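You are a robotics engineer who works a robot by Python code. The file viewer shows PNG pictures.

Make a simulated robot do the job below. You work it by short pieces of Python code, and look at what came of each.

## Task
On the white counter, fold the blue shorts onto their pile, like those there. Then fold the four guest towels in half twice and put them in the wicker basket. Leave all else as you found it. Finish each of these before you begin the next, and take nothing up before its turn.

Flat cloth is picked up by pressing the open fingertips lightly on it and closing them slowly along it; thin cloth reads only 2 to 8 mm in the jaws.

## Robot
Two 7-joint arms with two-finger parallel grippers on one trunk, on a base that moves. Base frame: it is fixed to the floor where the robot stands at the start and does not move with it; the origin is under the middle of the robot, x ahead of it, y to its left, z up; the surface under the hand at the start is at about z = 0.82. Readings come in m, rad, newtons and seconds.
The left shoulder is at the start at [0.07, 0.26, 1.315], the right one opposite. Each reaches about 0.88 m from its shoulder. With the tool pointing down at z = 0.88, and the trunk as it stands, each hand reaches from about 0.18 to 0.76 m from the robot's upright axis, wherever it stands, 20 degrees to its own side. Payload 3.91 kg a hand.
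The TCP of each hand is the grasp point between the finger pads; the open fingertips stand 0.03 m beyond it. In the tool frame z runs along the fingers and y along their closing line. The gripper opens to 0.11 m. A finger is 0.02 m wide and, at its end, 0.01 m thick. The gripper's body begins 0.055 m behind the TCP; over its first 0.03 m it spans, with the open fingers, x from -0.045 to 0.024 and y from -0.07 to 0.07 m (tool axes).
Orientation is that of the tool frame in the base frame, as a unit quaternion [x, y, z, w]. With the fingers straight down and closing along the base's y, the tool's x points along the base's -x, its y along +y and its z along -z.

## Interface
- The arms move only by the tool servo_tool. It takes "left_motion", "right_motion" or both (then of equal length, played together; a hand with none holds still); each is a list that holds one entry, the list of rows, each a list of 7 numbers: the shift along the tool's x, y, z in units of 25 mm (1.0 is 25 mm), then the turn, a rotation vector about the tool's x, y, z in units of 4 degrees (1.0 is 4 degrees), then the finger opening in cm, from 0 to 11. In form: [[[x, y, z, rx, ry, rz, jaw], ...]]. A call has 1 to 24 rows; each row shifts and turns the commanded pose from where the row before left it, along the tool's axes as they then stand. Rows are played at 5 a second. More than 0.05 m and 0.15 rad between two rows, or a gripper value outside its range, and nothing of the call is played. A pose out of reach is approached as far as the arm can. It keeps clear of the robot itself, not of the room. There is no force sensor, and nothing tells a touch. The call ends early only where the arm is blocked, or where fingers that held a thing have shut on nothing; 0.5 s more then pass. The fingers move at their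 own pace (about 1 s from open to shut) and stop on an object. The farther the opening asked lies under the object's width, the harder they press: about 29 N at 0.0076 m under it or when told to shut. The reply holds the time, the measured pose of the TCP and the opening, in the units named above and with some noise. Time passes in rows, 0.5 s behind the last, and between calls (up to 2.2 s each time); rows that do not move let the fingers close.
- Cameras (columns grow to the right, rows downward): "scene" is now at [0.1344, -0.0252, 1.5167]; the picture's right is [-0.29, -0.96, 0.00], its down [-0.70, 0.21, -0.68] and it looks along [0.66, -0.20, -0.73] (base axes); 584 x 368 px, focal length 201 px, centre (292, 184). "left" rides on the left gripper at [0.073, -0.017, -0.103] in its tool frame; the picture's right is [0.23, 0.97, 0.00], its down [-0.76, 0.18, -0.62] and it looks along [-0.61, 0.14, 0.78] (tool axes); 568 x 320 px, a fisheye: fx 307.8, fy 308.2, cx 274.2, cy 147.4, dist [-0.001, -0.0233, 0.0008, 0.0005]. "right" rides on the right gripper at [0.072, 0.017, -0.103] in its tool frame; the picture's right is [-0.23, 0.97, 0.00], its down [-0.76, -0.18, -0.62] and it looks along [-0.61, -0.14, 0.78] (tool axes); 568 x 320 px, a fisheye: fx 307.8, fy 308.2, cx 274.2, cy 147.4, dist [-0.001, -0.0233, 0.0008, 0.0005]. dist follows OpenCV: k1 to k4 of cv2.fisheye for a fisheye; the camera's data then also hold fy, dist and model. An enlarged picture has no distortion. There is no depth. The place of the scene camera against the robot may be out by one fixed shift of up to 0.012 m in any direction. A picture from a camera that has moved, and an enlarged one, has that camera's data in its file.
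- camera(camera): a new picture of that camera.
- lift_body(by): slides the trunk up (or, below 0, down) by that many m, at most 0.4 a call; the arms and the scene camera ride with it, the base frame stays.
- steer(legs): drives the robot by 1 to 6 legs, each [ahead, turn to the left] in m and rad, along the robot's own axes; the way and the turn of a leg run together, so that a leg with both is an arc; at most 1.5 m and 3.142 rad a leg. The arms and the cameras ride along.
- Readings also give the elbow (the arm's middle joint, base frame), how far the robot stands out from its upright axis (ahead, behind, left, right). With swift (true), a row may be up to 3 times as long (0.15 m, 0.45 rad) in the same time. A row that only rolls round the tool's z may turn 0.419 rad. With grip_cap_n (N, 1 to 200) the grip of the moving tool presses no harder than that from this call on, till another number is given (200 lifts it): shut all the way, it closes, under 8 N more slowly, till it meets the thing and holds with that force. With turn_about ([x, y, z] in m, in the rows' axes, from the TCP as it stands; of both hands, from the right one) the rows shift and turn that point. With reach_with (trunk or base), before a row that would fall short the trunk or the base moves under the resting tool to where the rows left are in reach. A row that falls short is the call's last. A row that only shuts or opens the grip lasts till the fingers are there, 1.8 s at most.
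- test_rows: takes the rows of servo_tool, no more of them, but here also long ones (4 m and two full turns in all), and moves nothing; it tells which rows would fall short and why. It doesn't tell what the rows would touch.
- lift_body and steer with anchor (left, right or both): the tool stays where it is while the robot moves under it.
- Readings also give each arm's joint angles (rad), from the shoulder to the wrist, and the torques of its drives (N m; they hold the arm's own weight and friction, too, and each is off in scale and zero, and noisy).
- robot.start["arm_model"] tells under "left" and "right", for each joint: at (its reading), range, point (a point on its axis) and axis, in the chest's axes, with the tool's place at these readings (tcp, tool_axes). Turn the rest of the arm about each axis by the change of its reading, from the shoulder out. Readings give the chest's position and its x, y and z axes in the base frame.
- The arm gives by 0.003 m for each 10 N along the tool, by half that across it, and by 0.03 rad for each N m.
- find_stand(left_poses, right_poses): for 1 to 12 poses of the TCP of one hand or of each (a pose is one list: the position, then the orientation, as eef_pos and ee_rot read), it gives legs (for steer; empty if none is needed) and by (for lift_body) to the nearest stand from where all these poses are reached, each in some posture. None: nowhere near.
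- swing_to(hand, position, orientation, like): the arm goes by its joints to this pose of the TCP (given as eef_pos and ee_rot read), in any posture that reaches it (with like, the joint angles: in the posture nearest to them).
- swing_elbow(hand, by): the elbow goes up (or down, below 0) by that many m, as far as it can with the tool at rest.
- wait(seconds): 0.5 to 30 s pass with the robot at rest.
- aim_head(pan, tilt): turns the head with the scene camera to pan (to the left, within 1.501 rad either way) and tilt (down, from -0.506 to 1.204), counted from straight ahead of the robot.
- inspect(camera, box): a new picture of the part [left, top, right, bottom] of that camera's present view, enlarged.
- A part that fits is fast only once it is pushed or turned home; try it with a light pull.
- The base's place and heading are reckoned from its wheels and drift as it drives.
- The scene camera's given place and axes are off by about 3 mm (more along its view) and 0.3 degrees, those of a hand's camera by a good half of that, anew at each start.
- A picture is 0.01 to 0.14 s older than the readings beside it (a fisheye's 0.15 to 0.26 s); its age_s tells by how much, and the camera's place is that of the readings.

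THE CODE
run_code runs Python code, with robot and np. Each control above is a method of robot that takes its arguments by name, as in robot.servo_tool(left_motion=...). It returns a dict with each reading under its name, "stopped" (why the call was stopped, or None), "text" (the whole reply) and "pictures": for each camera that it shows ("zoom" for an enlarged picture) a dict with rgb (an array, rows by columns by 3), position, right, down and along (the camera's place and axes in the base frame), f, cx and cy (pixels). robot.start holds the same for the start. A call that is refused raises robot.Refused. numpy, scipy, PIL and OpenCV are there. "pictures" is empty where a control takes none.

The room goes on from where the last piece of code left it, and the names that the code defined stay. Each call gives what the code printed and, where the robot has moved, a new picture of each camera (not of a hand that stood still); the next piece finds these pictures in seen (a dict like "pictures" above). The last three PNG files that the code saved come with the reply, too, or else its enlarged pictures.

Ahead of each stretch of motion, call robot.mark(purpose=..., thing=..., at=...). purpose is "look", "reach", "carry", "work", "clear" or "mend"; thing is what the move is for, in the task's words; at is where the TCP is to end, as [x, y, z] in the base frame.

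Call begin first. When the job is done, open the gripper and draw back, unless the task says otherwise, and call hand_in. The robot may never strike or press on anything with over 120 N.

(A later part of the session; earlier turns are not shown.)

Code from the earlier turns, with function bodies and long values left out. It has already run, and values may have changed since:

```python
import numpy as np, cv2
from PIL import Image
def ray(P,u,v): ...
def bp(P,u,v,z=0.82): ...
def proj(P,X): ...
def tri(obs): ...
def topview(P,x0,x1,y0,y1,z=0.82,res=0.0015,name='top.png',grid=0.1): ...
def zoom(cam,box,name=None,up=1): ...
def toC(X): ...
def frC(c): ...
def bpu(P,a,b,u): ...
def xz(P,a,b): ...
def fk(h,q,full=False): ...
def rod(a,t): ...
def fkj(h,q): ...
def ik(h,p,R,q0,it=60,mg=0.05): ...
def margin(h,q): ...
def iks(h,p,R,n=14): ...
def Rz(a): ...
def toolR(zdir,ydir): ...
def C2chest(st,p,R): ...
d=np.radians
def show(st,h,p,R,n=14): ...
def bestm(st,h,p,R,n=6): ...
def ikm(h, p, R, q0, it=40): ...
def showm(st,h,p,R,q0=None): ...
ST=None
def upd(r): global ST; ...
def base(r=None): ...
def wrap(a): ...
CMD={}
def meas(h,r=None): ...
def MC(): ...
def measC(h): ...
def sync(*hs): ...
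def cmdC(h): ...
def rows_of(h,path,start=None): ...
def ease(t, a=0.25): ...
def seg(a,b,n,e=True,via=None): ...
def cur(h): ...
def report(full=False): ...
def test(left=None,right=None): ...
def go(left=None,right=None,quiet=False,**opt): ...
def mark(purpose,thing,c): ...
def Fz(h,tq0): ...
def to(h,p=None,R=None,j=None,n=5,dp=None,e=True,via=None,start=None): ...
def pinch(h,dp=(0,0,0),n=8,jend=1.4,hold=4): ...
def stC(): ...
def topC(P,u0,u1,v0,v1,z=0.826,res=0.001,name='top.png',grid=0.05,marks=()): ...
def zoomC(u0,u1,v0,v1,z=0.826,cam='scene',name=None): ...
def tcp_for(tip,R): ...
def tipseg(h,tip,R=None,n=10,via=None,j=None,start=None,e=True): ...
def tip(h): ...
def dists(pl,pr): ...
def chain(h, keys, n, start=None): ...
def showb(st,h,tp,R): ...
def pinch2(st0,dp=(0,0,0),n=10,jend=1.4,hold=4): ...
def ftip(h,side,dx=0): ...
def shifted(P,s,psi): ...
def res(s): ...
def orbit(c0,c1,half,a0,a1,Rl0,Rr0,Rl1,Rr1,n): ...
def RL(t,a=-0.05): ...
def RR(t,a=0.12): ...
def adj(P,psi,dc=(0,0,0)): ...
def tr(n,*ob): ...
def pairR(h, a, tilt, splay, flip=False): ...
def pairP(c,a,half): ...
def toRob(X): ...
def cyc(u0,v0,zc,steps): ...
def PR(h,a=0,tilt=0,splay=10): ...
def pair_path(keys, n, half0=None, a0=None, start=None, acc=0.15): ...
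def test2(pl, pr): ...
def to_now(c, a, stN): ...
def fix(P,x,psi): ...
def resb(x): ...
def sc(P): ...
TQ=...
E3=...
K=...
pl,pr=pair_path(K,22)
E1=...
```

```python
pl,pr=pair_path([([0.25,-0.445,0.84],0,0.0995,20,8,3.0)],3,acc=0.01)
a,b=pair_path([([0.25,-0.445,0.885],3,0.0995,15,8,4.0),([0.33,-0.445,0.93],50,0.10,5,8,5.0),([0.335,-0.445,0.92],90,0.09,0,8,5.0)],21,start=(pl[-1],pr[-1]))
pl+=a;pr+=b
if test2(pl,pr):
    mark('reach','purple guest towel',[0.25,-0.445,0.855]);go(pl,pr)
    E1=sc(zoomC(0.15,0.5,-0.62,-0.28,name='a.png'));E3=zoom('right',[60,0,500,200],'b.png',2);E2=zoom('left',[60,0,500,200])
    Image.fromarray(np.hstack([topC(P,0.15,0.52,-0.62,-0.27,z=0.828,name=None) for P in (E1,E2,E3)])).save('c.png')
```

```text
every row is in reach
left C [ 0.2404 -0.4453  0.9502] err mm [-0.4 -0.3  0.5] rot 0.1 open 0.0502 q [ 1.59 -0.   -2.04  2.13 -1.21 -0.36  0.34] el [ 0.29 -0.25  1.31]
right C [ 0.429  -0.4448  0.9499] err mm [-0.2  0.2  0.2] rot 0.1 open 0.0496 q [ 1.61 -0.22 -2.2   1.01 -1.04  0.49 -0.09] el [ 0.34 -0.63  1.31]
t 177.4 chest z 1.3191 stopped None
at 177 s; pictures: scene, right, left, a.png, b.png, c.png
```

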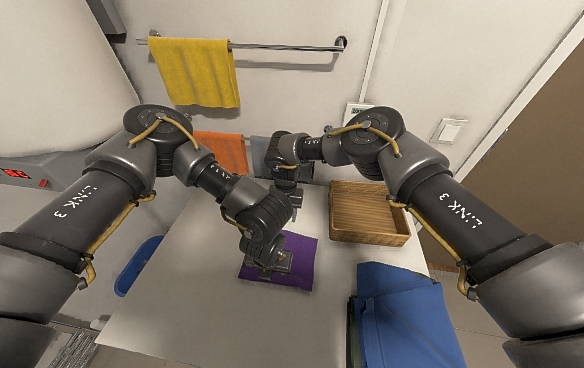

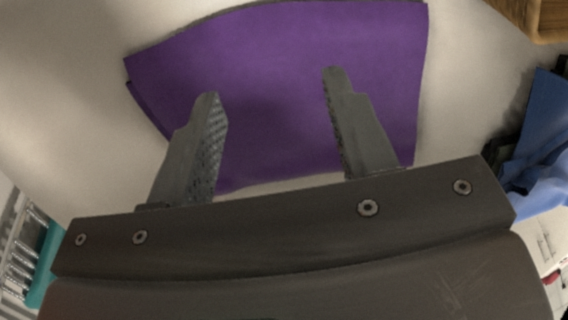

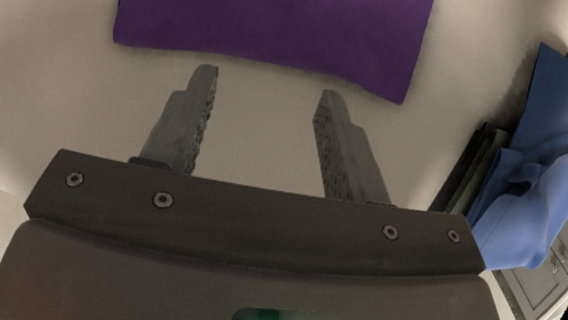

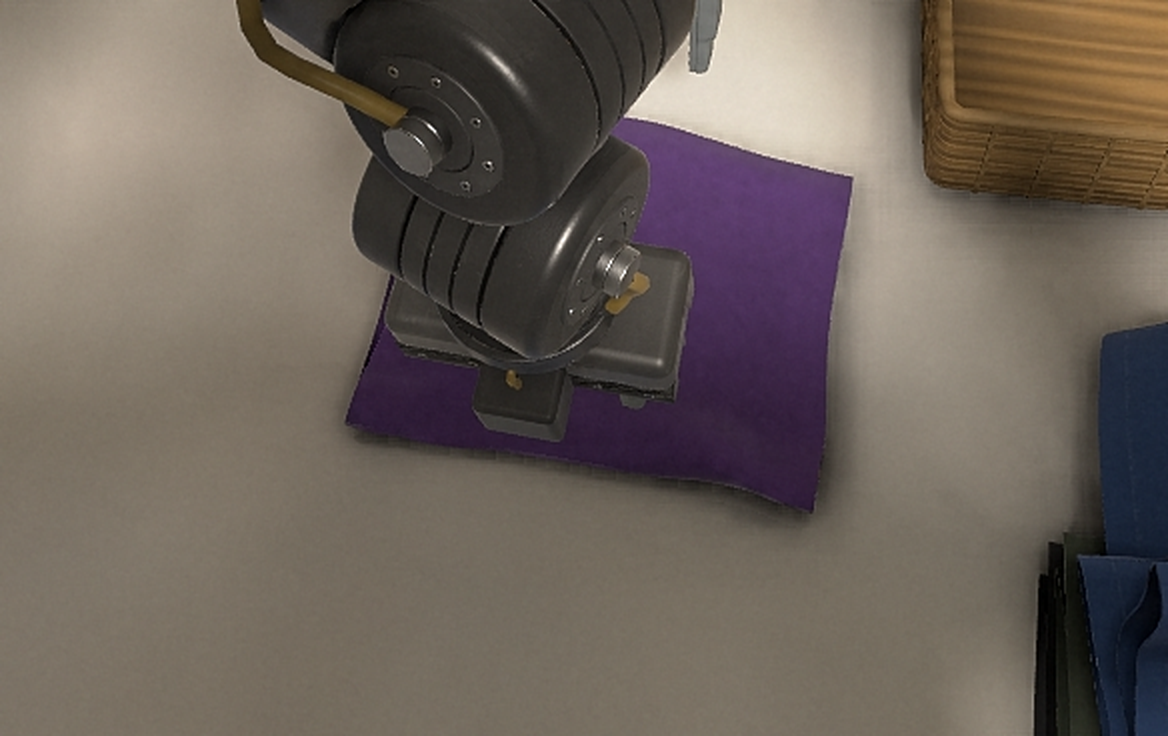

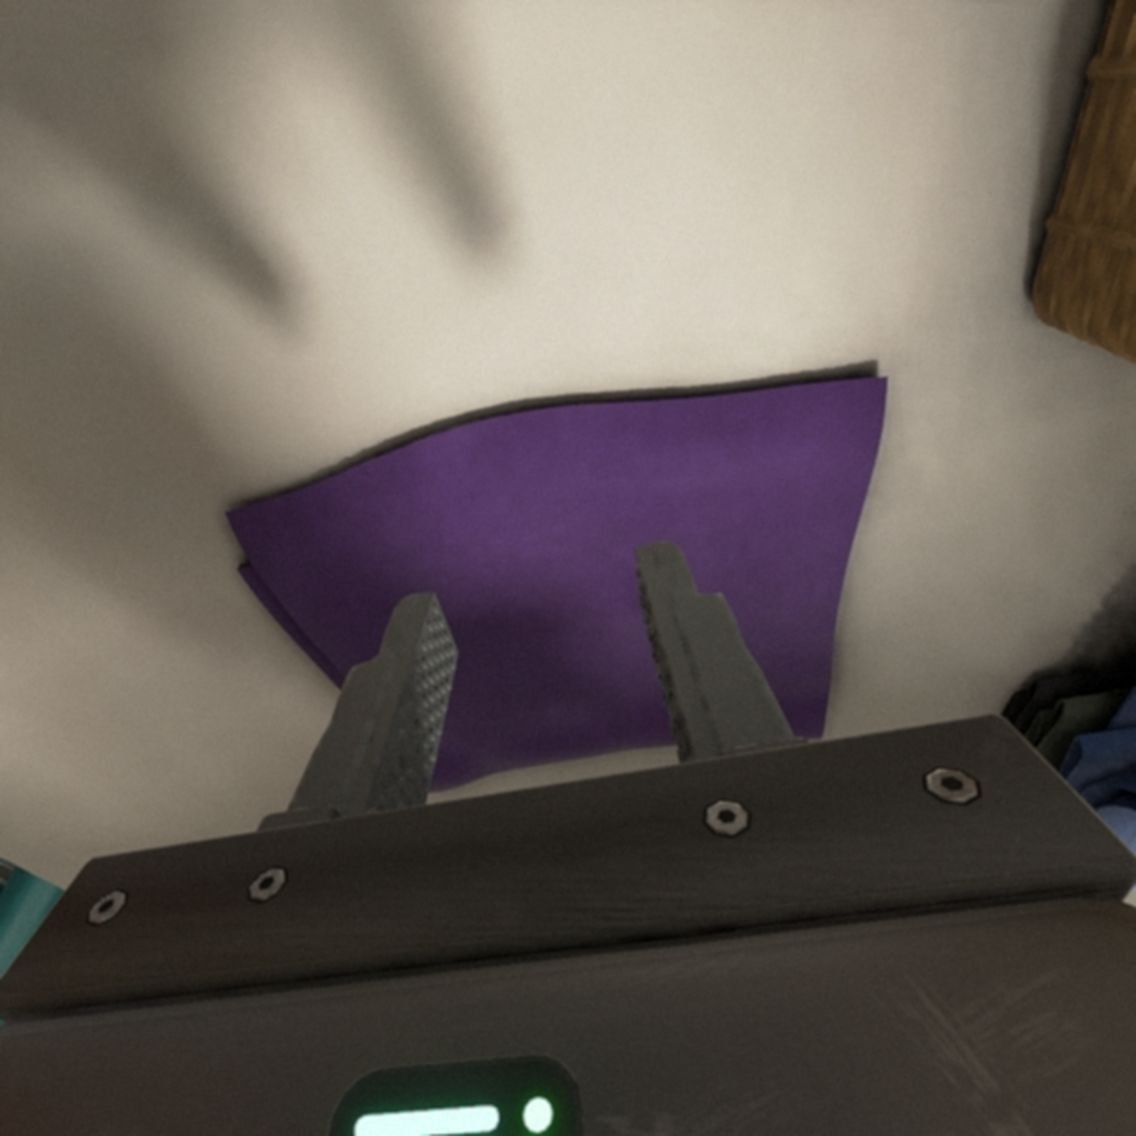

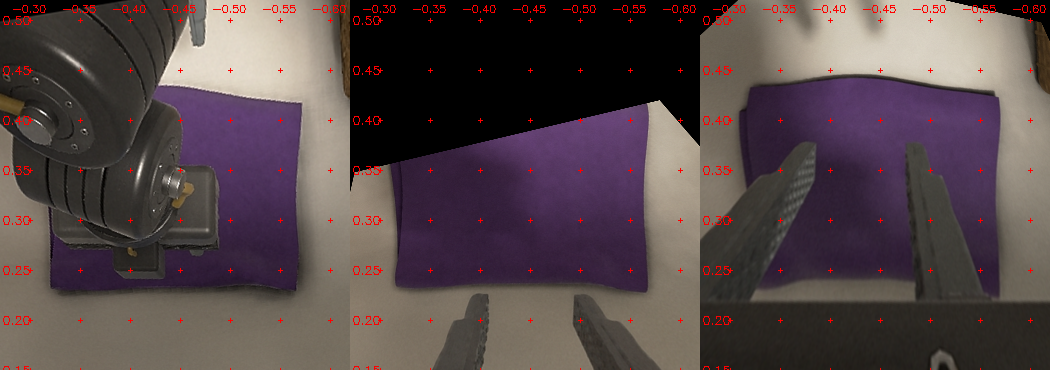

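```python
def press(c,a,half,splay,jaw,z0=0.836,z1=0.8265,n=9,F=4.0):
    global TQ
    pl,pr=pair_path([([c[0],c[1],z0],a,half,0,splay,jaw)],n,acc=0.25)
    if not test2(pl,pr): return False
    go(pl,pr,quiet=True);TQ={h:np.array(ST[h+'_joint torques']) for h in CMD};e0={h:measC(h)[0][2]-cmdC(h)[0][2] for h in CMD}
    go(to('left',dp=[0,0,z1-z0],n=3),to('right',dp=[0,0,z1-z0],n=3))
    print('F',[Fz(h,TQ[h]) for h in CMD],'give mm',[round(1000*(measC(h)[0][2]-cmdC(h)[0][2]-e0[h]),1) for h in CMD]);return True
press([0.32,-0.4415],90,0.069,11,5.0)
```

```text
every row is in reach
left C [ 0.2449 -0.4423  0.8574] err mm [-0.3 -0.8  1.5] rot 0.2 open 0.0502 q [ 1.38  0.   -2.16  1.93 -1.11 -0.56  0.16] el [ 0.28 -0.25  1.23]
right C [ 0.3948 -0.4416  0.8582] err mm [ 0.1 -0.1  2.3] rot 0.4 open 0.0496 q [ 1.37 -0.26 -2.17  0.82 -1.07  0.4  -0.21] el [ 0.32 -0.62  1.23]
t 180.5 chest z 1.3189 stopped None
F [array([1.0469, 0.1748, 1.6663]), array([-0.9302, -1.0916,  5.7687])] give mm [np.float64(1.1), np.float64(2.2)]
at 181 s; pictures: scene, right, left
```

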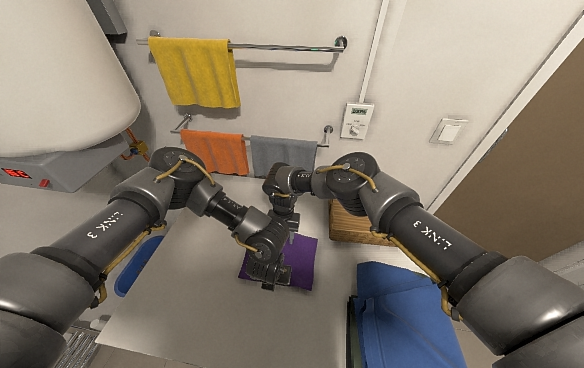

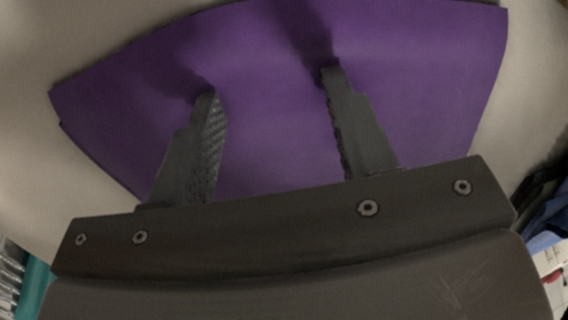

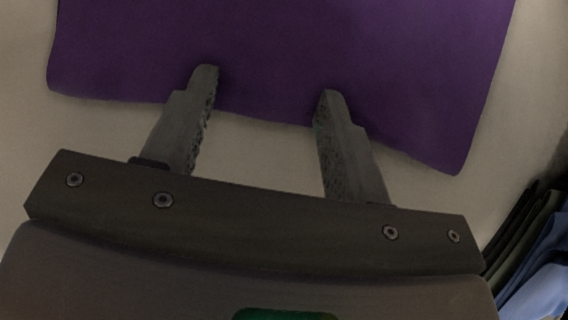

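```python
go(pinch2(cur('left'),(0,0,-0.0014),n=8),pinch2(cur('right'),(0,0,-0.0003),n=8));print([Fz(h,TQ[h]) for h in CMD])
E3=zoom('right',[30,0,520,200],'b.png',2)
```

```text
left C [ 0.2448 -0.4422  0.8579] err mm [-0.5 -0.7  3.4] rot 0.2 open 0.0101 q [ 1.38  0.   -2.16  1.94 -1.12 -0.57  0.17] el [ 0.28 -0.25  1.23]
right C [ 0.3944 -0.4418  0.8583] err mm [-0.3 -0.3  2.7] rot 0.3 open 0.0061 q [ 1.37 -0.26 -2.17  0.83 -1.07  0.39 -0.21] el [ 0.32 -0.62  1.23]
t 189.7 chest z 1.3188 stopped None
[array([ 0.9506, -0.3245,  6.9658]), array([ 0.0089, -0.8336,  4.6408])]
at 190 s; pictures: scene, right, left, b.png
```

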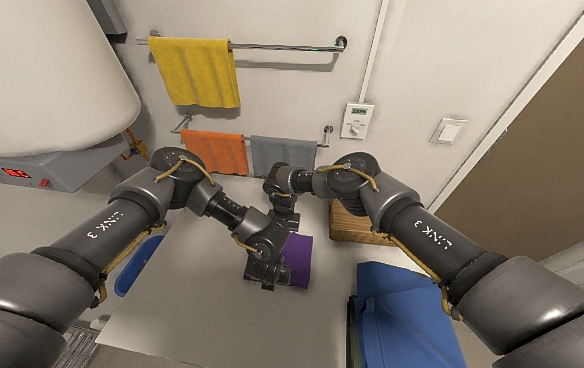

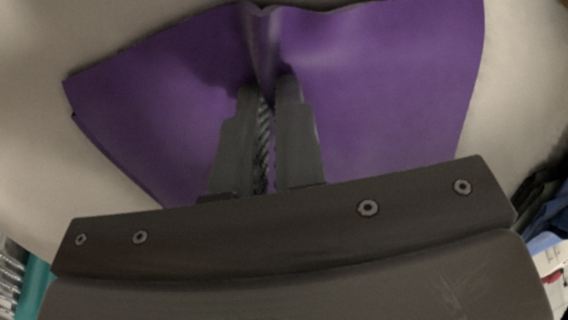

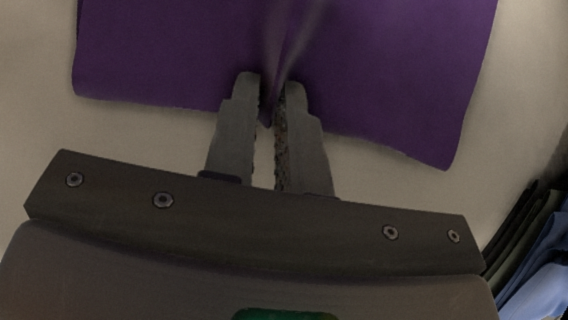

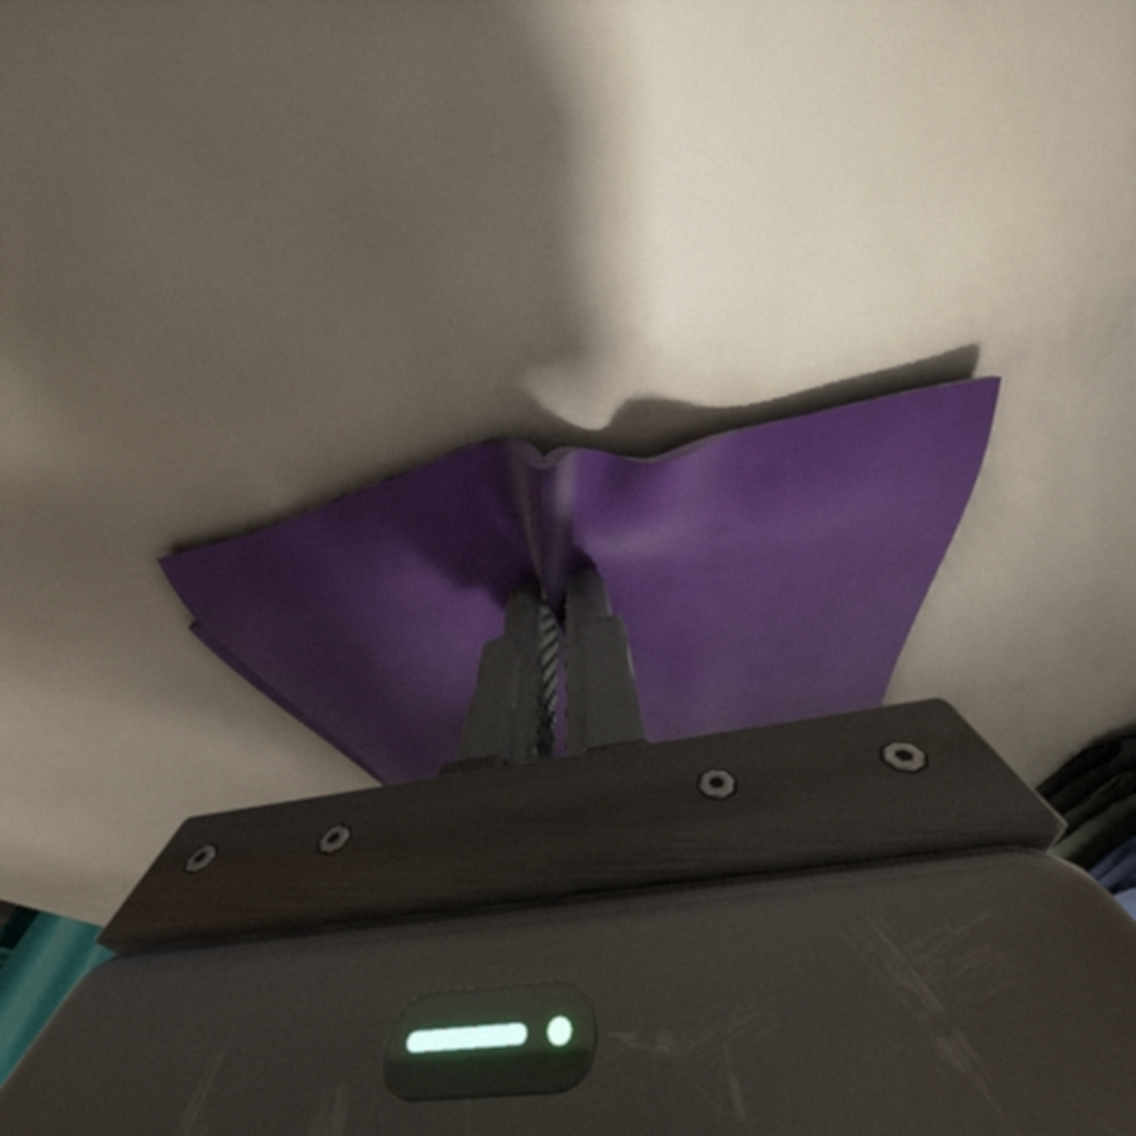

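```python
pl,pr=pair_path([([0.325,-0.4415,0.90],90,0.070,0,11,0),([0.35,-0.445,0.98],80,0.070,3,10,0),([0.41,-0.46,1.04],26,0.070,10,9,0)],24,acc=0.15)
if test2(pl,pr):
    mark('work','purple guest towel',[0.38,-0.40,1.07]);go(pl,pr);E1=sc(zoom('scene',[220,150,360,270],'a.png',2));E3=zoom('right',[170,0,450,160],'c.png',2)
```

```text
every row is in reach
left C [ 0.3729 -0.3946  1.0693] err mm [0.2 0.6 0.1] rot 0.2 open 0.0076 q [ 1.86  0.23 -1.96  1.93 -1.09 -0.07 -1.19] el [ 0.26 -0.17  1.41]
right C [ 0.4387 -0.5285  1.07  ] err mm [0.6 0.9 0.8] rot 0.1 open 0.0042 q [ 1.68  0.3  -1.71  1.68 -1.24  0.01  1.1 ] el [ 0.38 -0.82  1.35]
t 195.0 chest z 1.3189 stopped None
at 195 s; pictures: scene, right, left, a.png, c.png
```

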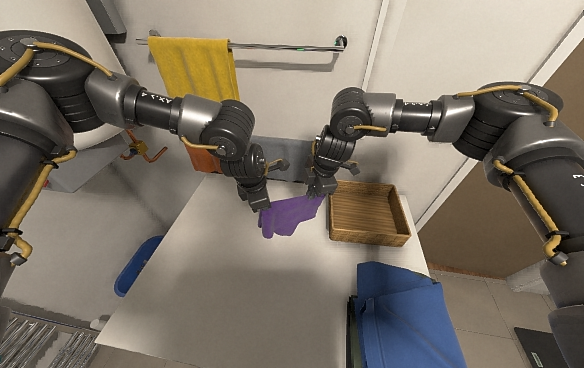

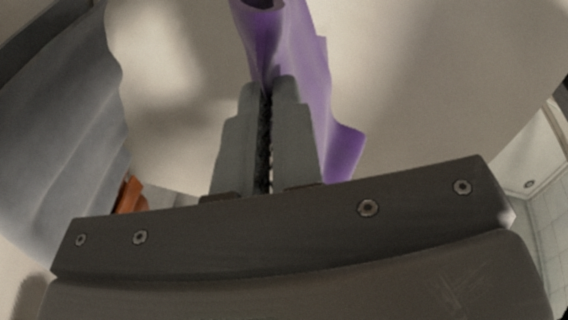

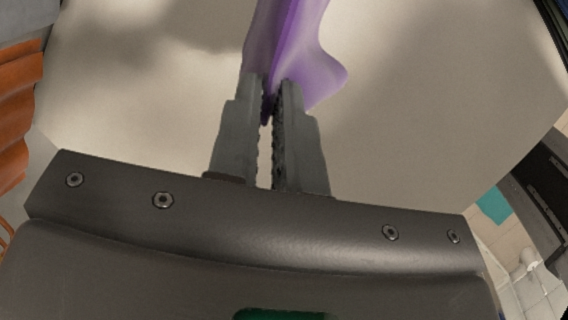

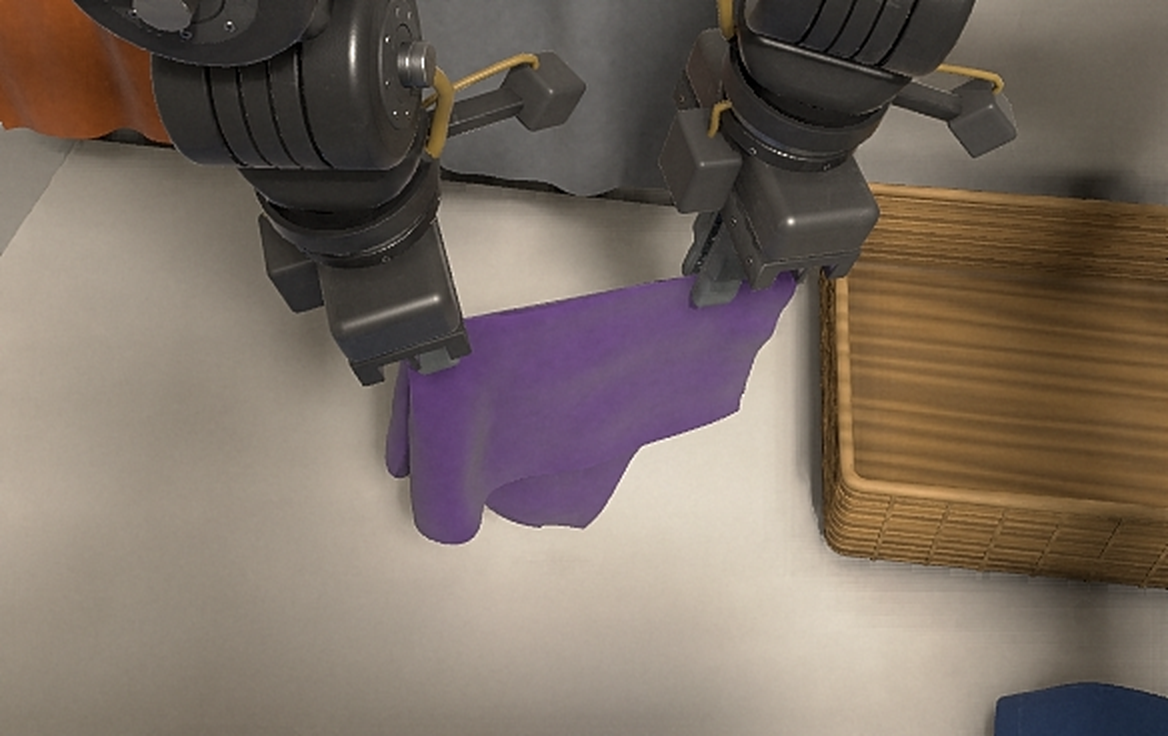

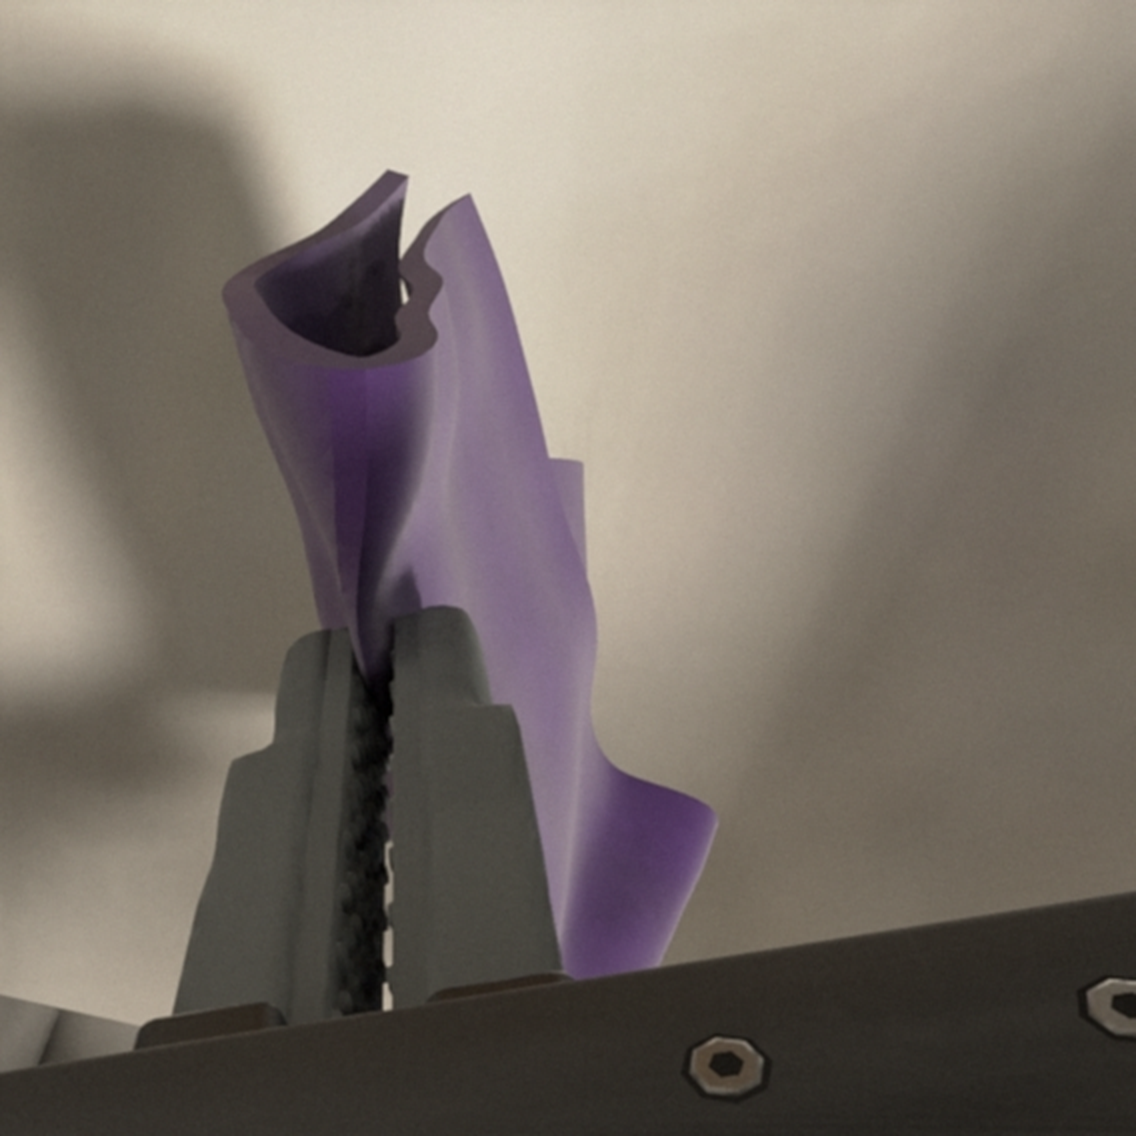

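```python
def pitched(F,a,th,thl,L,tilt=5,sp=9,depth=0.018,depthR=None,jr=0.0):
    e=np.array([np.sin(d(a)),-np.cos(d(a)),0]);Rl=PR('left',a,tilt,sp-thl);Rr=PR('right',a,tilt,sp+th)
    dn=Rz(d(a))@rod([0,1,0],-d(tilt))@np.array([0,0,-1.])
    rl=np.array(F)-depth*Rl[:,2];rr=rl+L*(e*np.cos(d(th))+dn*np.sin(d(th)))
    return (np.array(F)-0.03*Rl[:,2],Rl,0.0),(rr+((depthR or depth)-0.03)*Rr[:,2],Rr,jr)
def pitch_path(A,B,n):
    L=[];R=[]
    for i in range(1,n+1):
        s=float(ease(i/n,0.2));k={key:np.array(A[key])*(1-s)+np.array(B[key])*s for key in A}
        for key in k:
            if key!='F': k[key]=float(k[key])
        l,r_=pitched(**k);L.append(l);R.append(r_)
    return L,R
tl=cur('left')[0]+0.03*cur('left')[1][:,2]
PA=dict(F=tl,a=26,th=0,thl=0,L=0.1456,tilt=10,sp=9,depthR=0.018,jr=0.0)
print(pitched(**PA)[1][0],cur('right')[0])
PB=dict(F=[0.39,-0.36,1.10],a=12,th=56,thl=35,L=0.1456,tilt=3,sp=9,depthR=0.018,jr=0.0)
pl,pr=pitch_path(PA,PB,16)
if test2(pl,pr):
    mark('mend','purple guest towel',[0.41,-0.45,1.0]);go(pl,pr);E1=sc(zoom('scene',[220,150,360,270],'a.png',2));E3=zoom('right',[130,0,450,200],'c.png',2);E2=zoom('left',[130,0,450,200],'b.png',2)
```

```text
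[ 0.4381 -0.5294  1.0692] [ 0.4381 -0.5294  1.0692]
every row is in reach
left C [ 0.3916 -0.373   1.1265] err mm [ 0.3  0.1 -0.4] rot 0.2 open 0.0074 q [ 2.08 -0.21 -2.28  1.5  -1.31  0.53 -1.62] el [ 0.25 -0.33  1.48]
right C [ 0.4159 -0.4571  1.0017] err mm [-0.1 -0.2  1. ] rot 0.4 open 0.0042 q [ 1.1   0.49 -1.46  1.54 -0.52  0.3   0.87] el [ 0.33 -0.9   1.17]
t 199.4 chest z 1.3202 stopped None
at 200 s; pictures: scene, right, left, a.png, c.png, b.png
```

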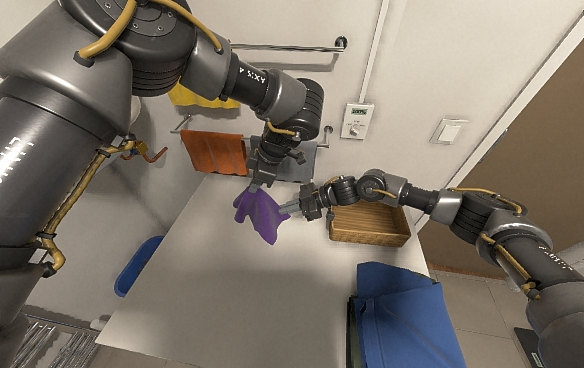

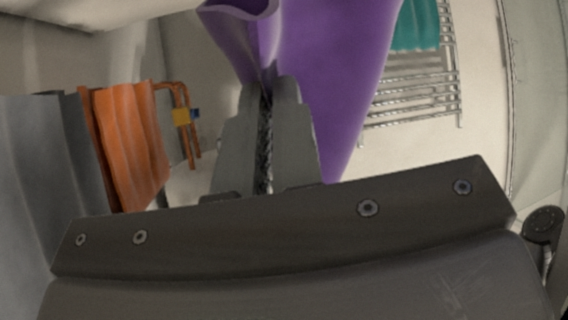

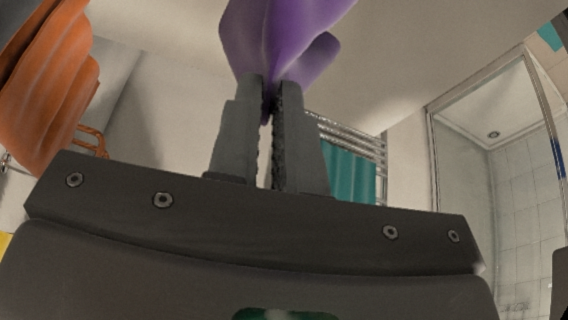

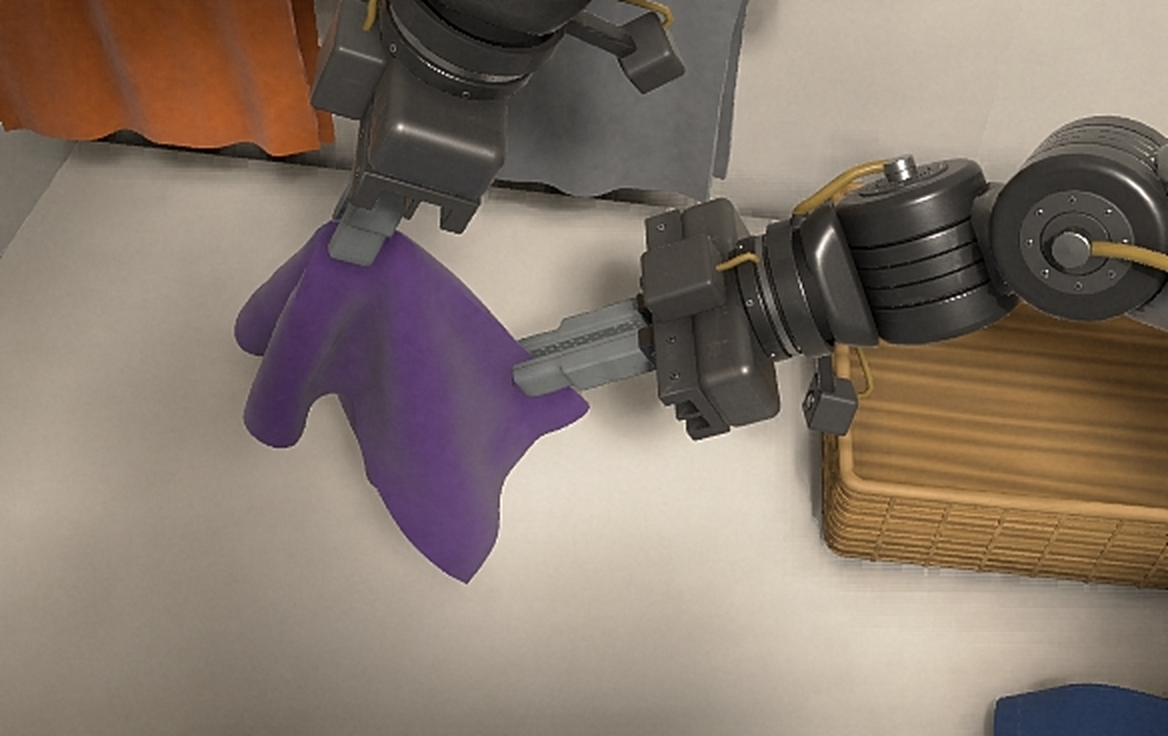

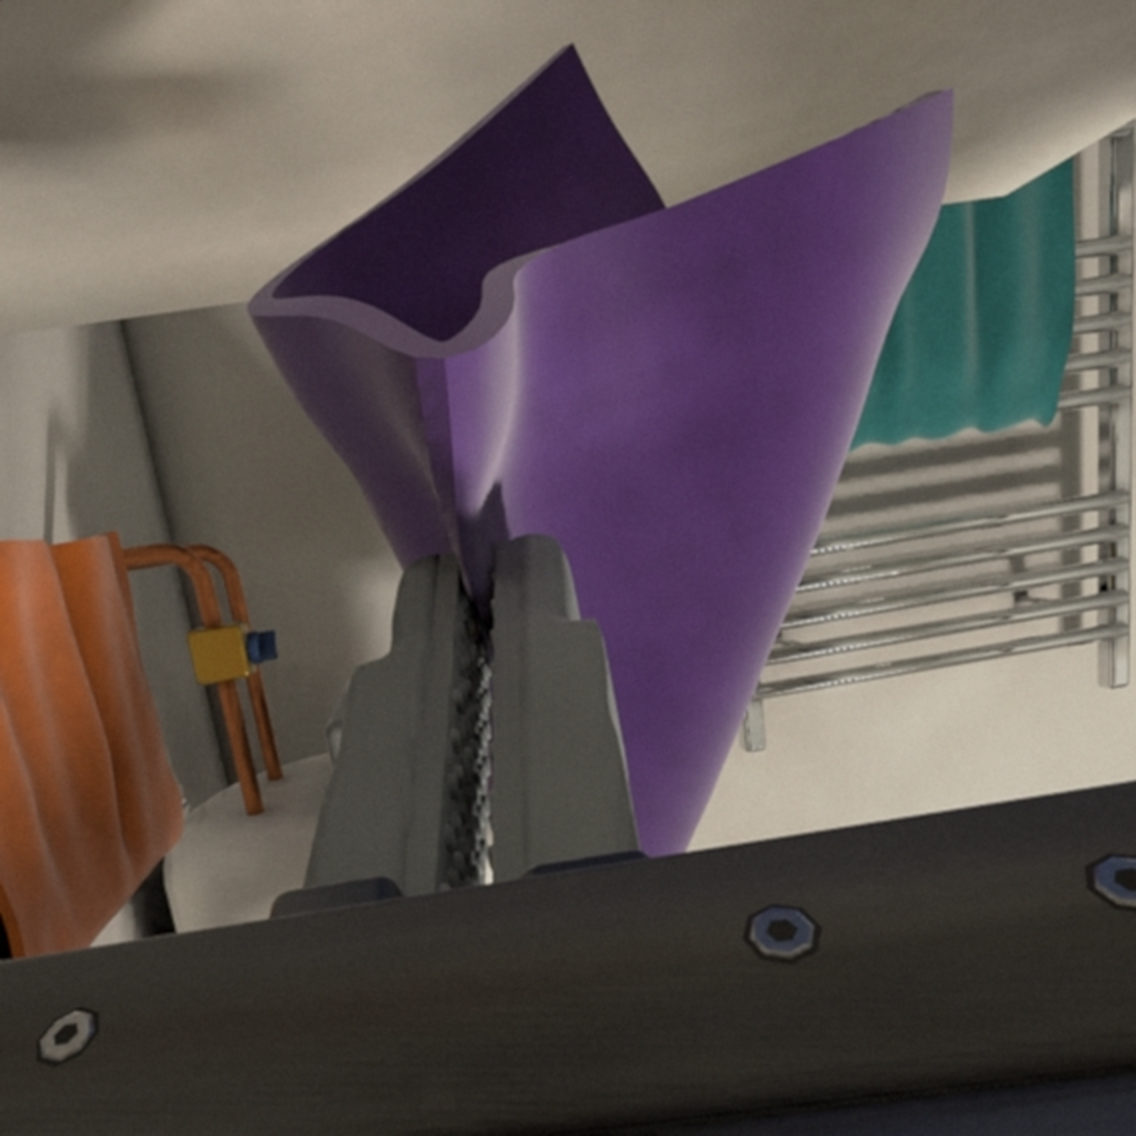

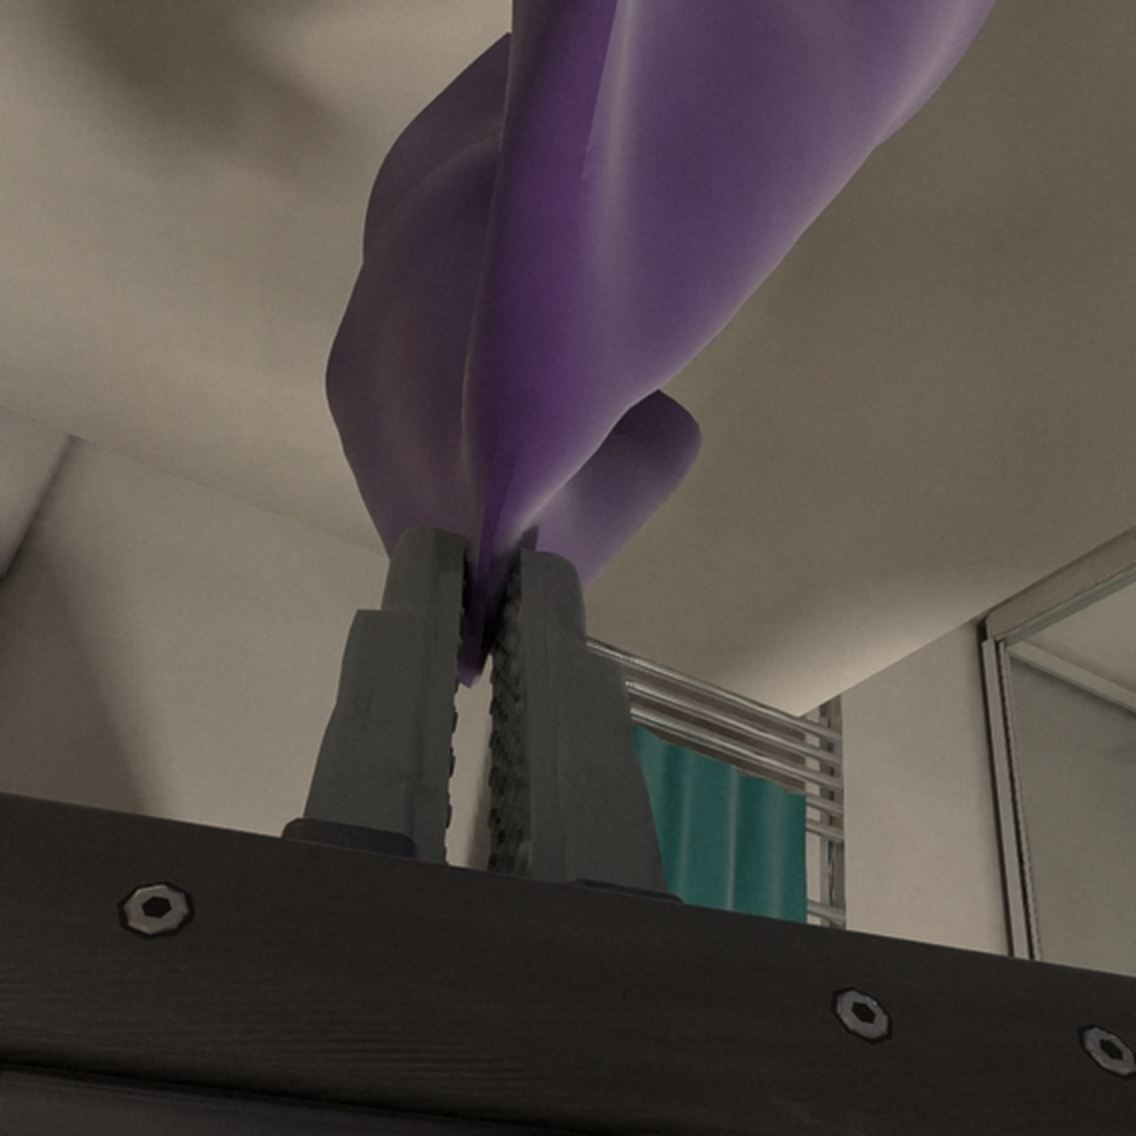

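```python
a=cur('right');pr=seg(a,(a[0]-0.004*a[1][:,2],a[1],4.0),3,e=False);pr+=seg(pr[-1],(a[0]-0.025*a[1][:,2]+np.array([0,0,-0.01]),a[1],5.5),5)
go(right=pr);robot.wait(seconds=0.5)
E1=sc(zoom('scene',[215,165,335,265],'a.png',2));E3=zoom('right',[130,0,450,200],'c.png',2);E2=zoom('left',[130,0,450,120],'b.png',2)
```

```text
left C [ 0.3916 -0.373   1.1265] err mm [ 0.3  0.1 -0.4] rot 0.2 open 0.0074 q [ 2.08 -0.21 -2.28  1.5  -1.31  0.53 -1.62] el [ 0.25 -0.33  1.48]
right C [ 0.4206 -0.4795  1.0012] err mm [ 0.5 -0.3 -0. ] rot 0.2 open 0.0534 q [ 1.1   0.54 -1.45  1.55 -0.54  0.34  0.86] el [ 0.33 -0.91  1.17]
t 202.7 chest z 1.3202 stopped None
at 204 s; pictures: scene, right, a.png, c.png, b.png
```

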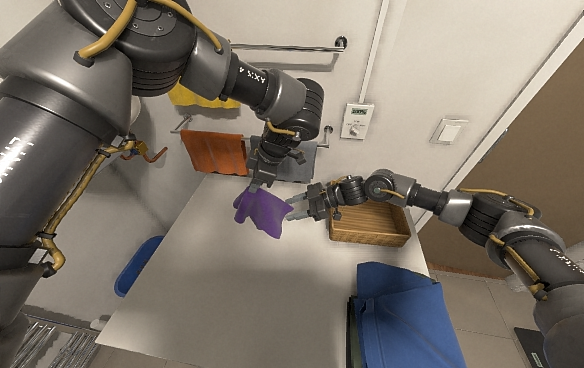

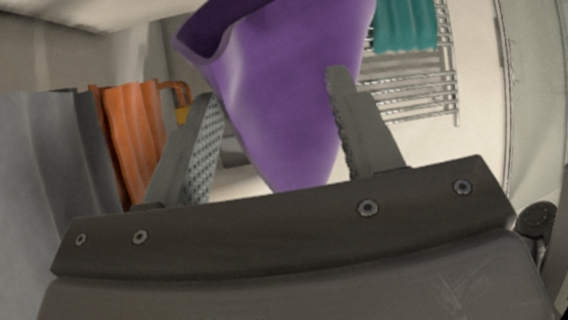

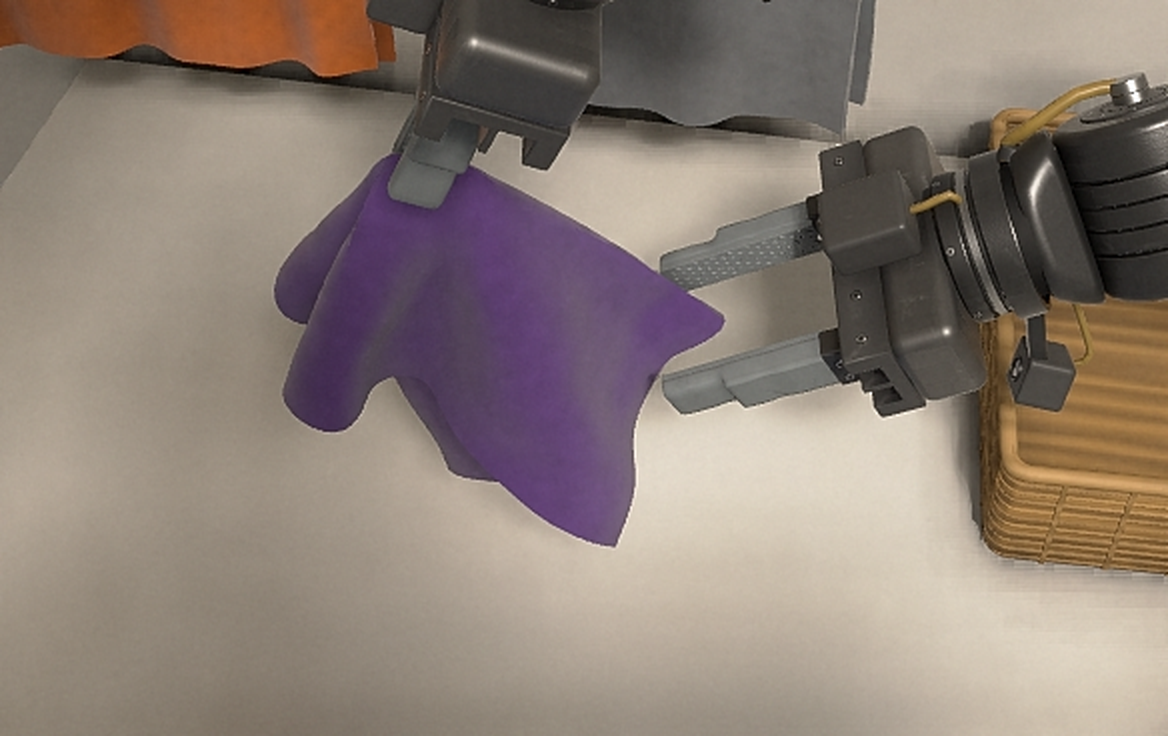

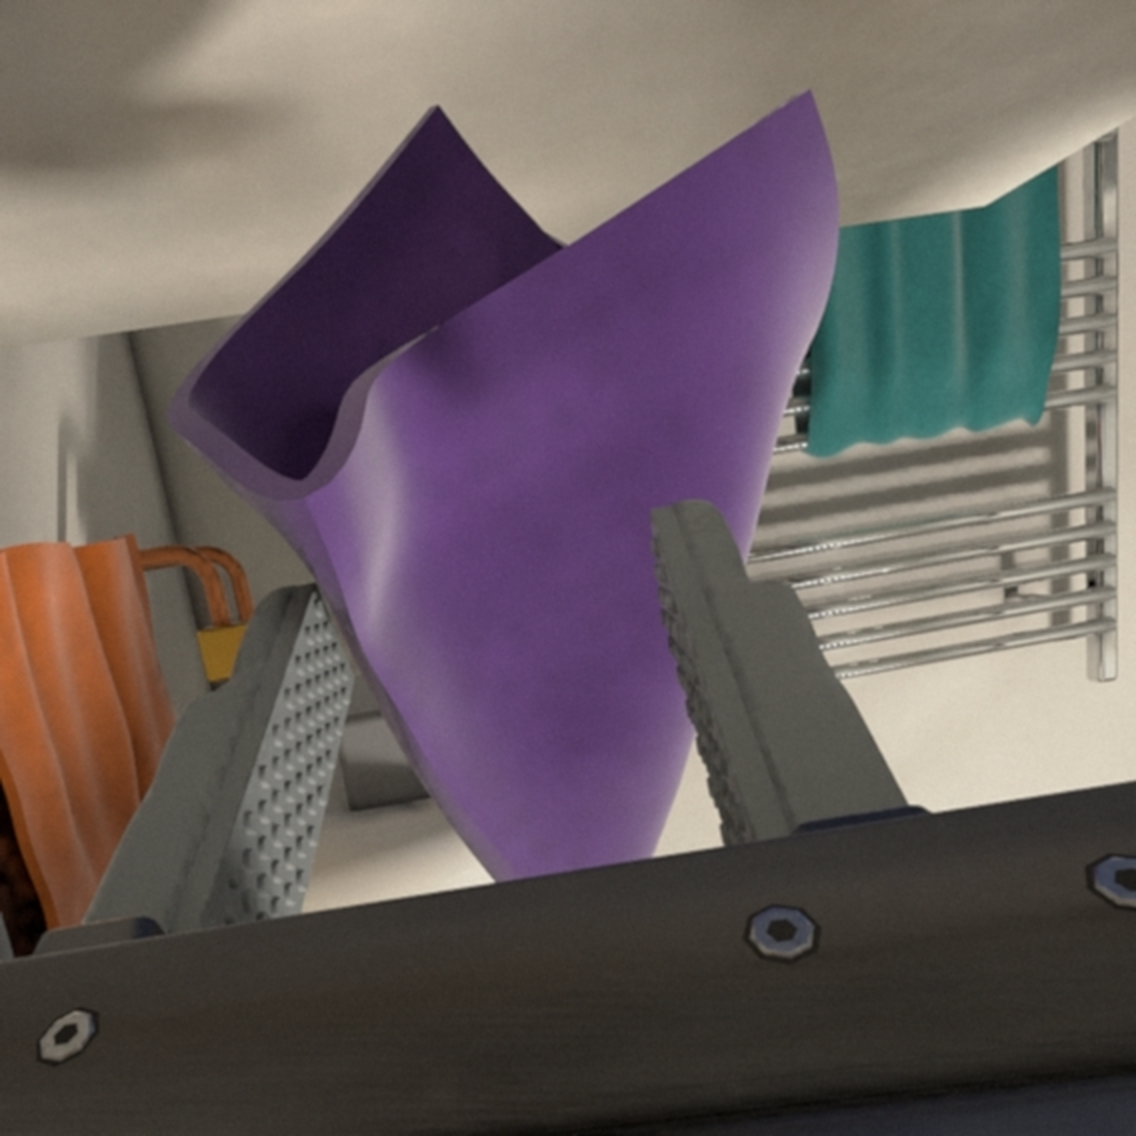

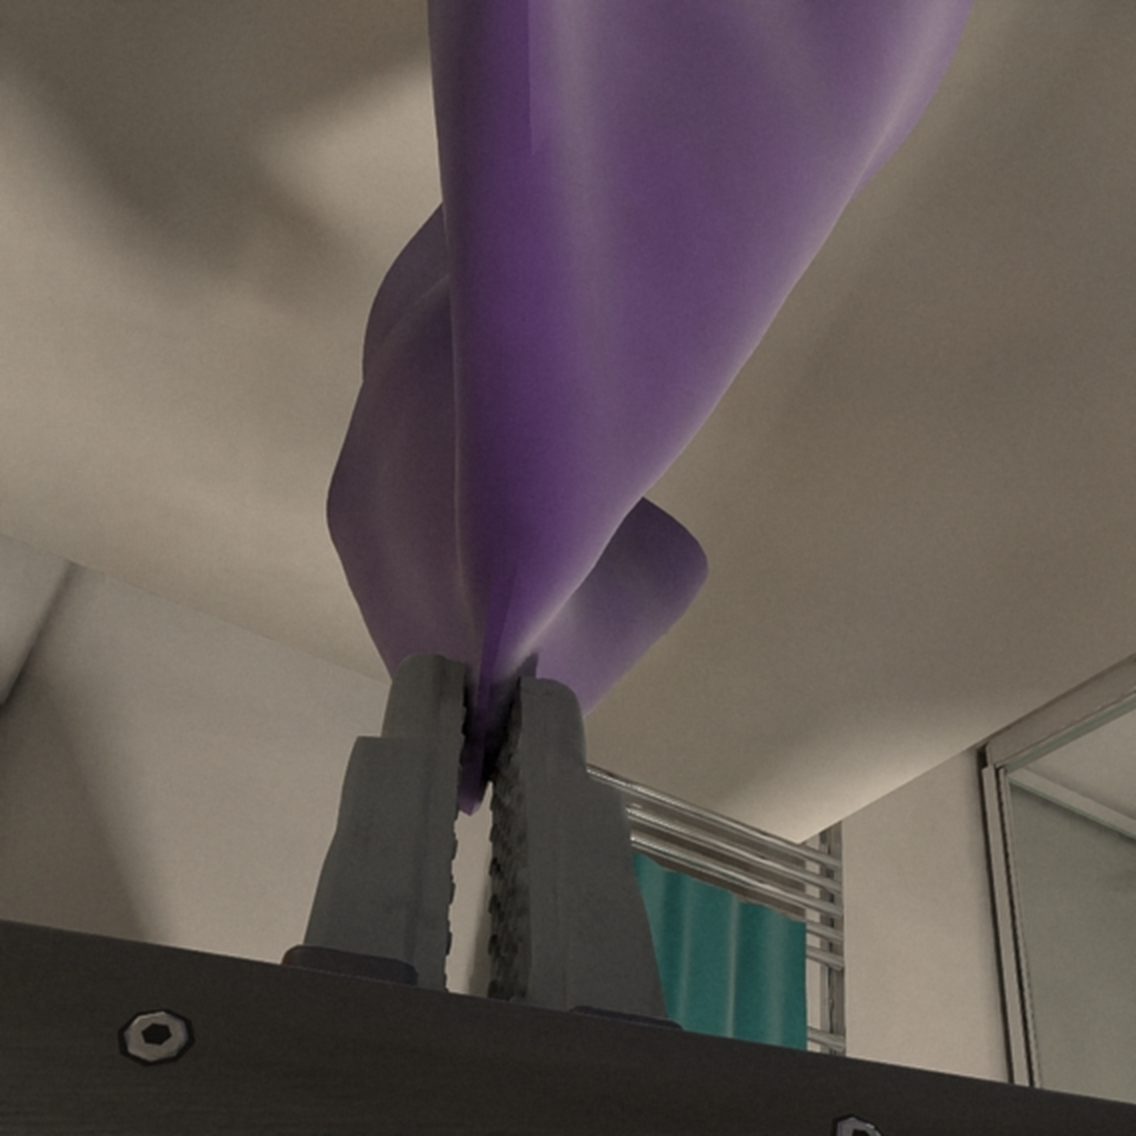

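```python
pl=chain('left',[([0.385,-0.415,1.04],PR('left',45,3,-16),0,1.2),([0.335,-0.365,0.988],PR('left',45,3,-2),0,1),([0.275,-0.31,0.93],PR('left',45,3,11),0,1.1)],24)
pr=chain('right',[([0.41,-0.62,1.06],PR('right',25,5,45),5,1.2),([0.44,-0.58,1.07],PR('right',40,5,25),5,1),([0.415,-0.45,1.01],PR('right',45,3,15),5,1.1)],24)
if test2(pl,pr):
    go(pl,pr);E1=sc(zoomC(0.2,0.5,-0.55,-0.22,z=0.87,name='a.png'));E3=zoom('right',[130,0,450,200],'c.png',2);E2=zoom('left',[130,0,450,120],'b.png',2)
```

```text
every row is in reach
left C [ 0.2702 -0.3067  0.9597] err mm [0.4 0.4 0.3] rot 0.3 open 0.0072 q [ 1.67  0.5  -2.16  2.2  -0.94 -0.39 -0.96] el [ 0.23 -0.07  1.34]
right C [ 0.4196 -0.4566  1.0393] err mm [ 0.1 -0.   0.4] rot 0.2 open 0.0503 q [ 1.64  0.08 -1.78  1.36 -1.18  0.28  0.7 ] el [ 0.38 -0.74  1.34]
t 209.0 chest z 1.319 stopped None
at 209 s; pictures: scene, right, left, a.png, c.png, b.png
```

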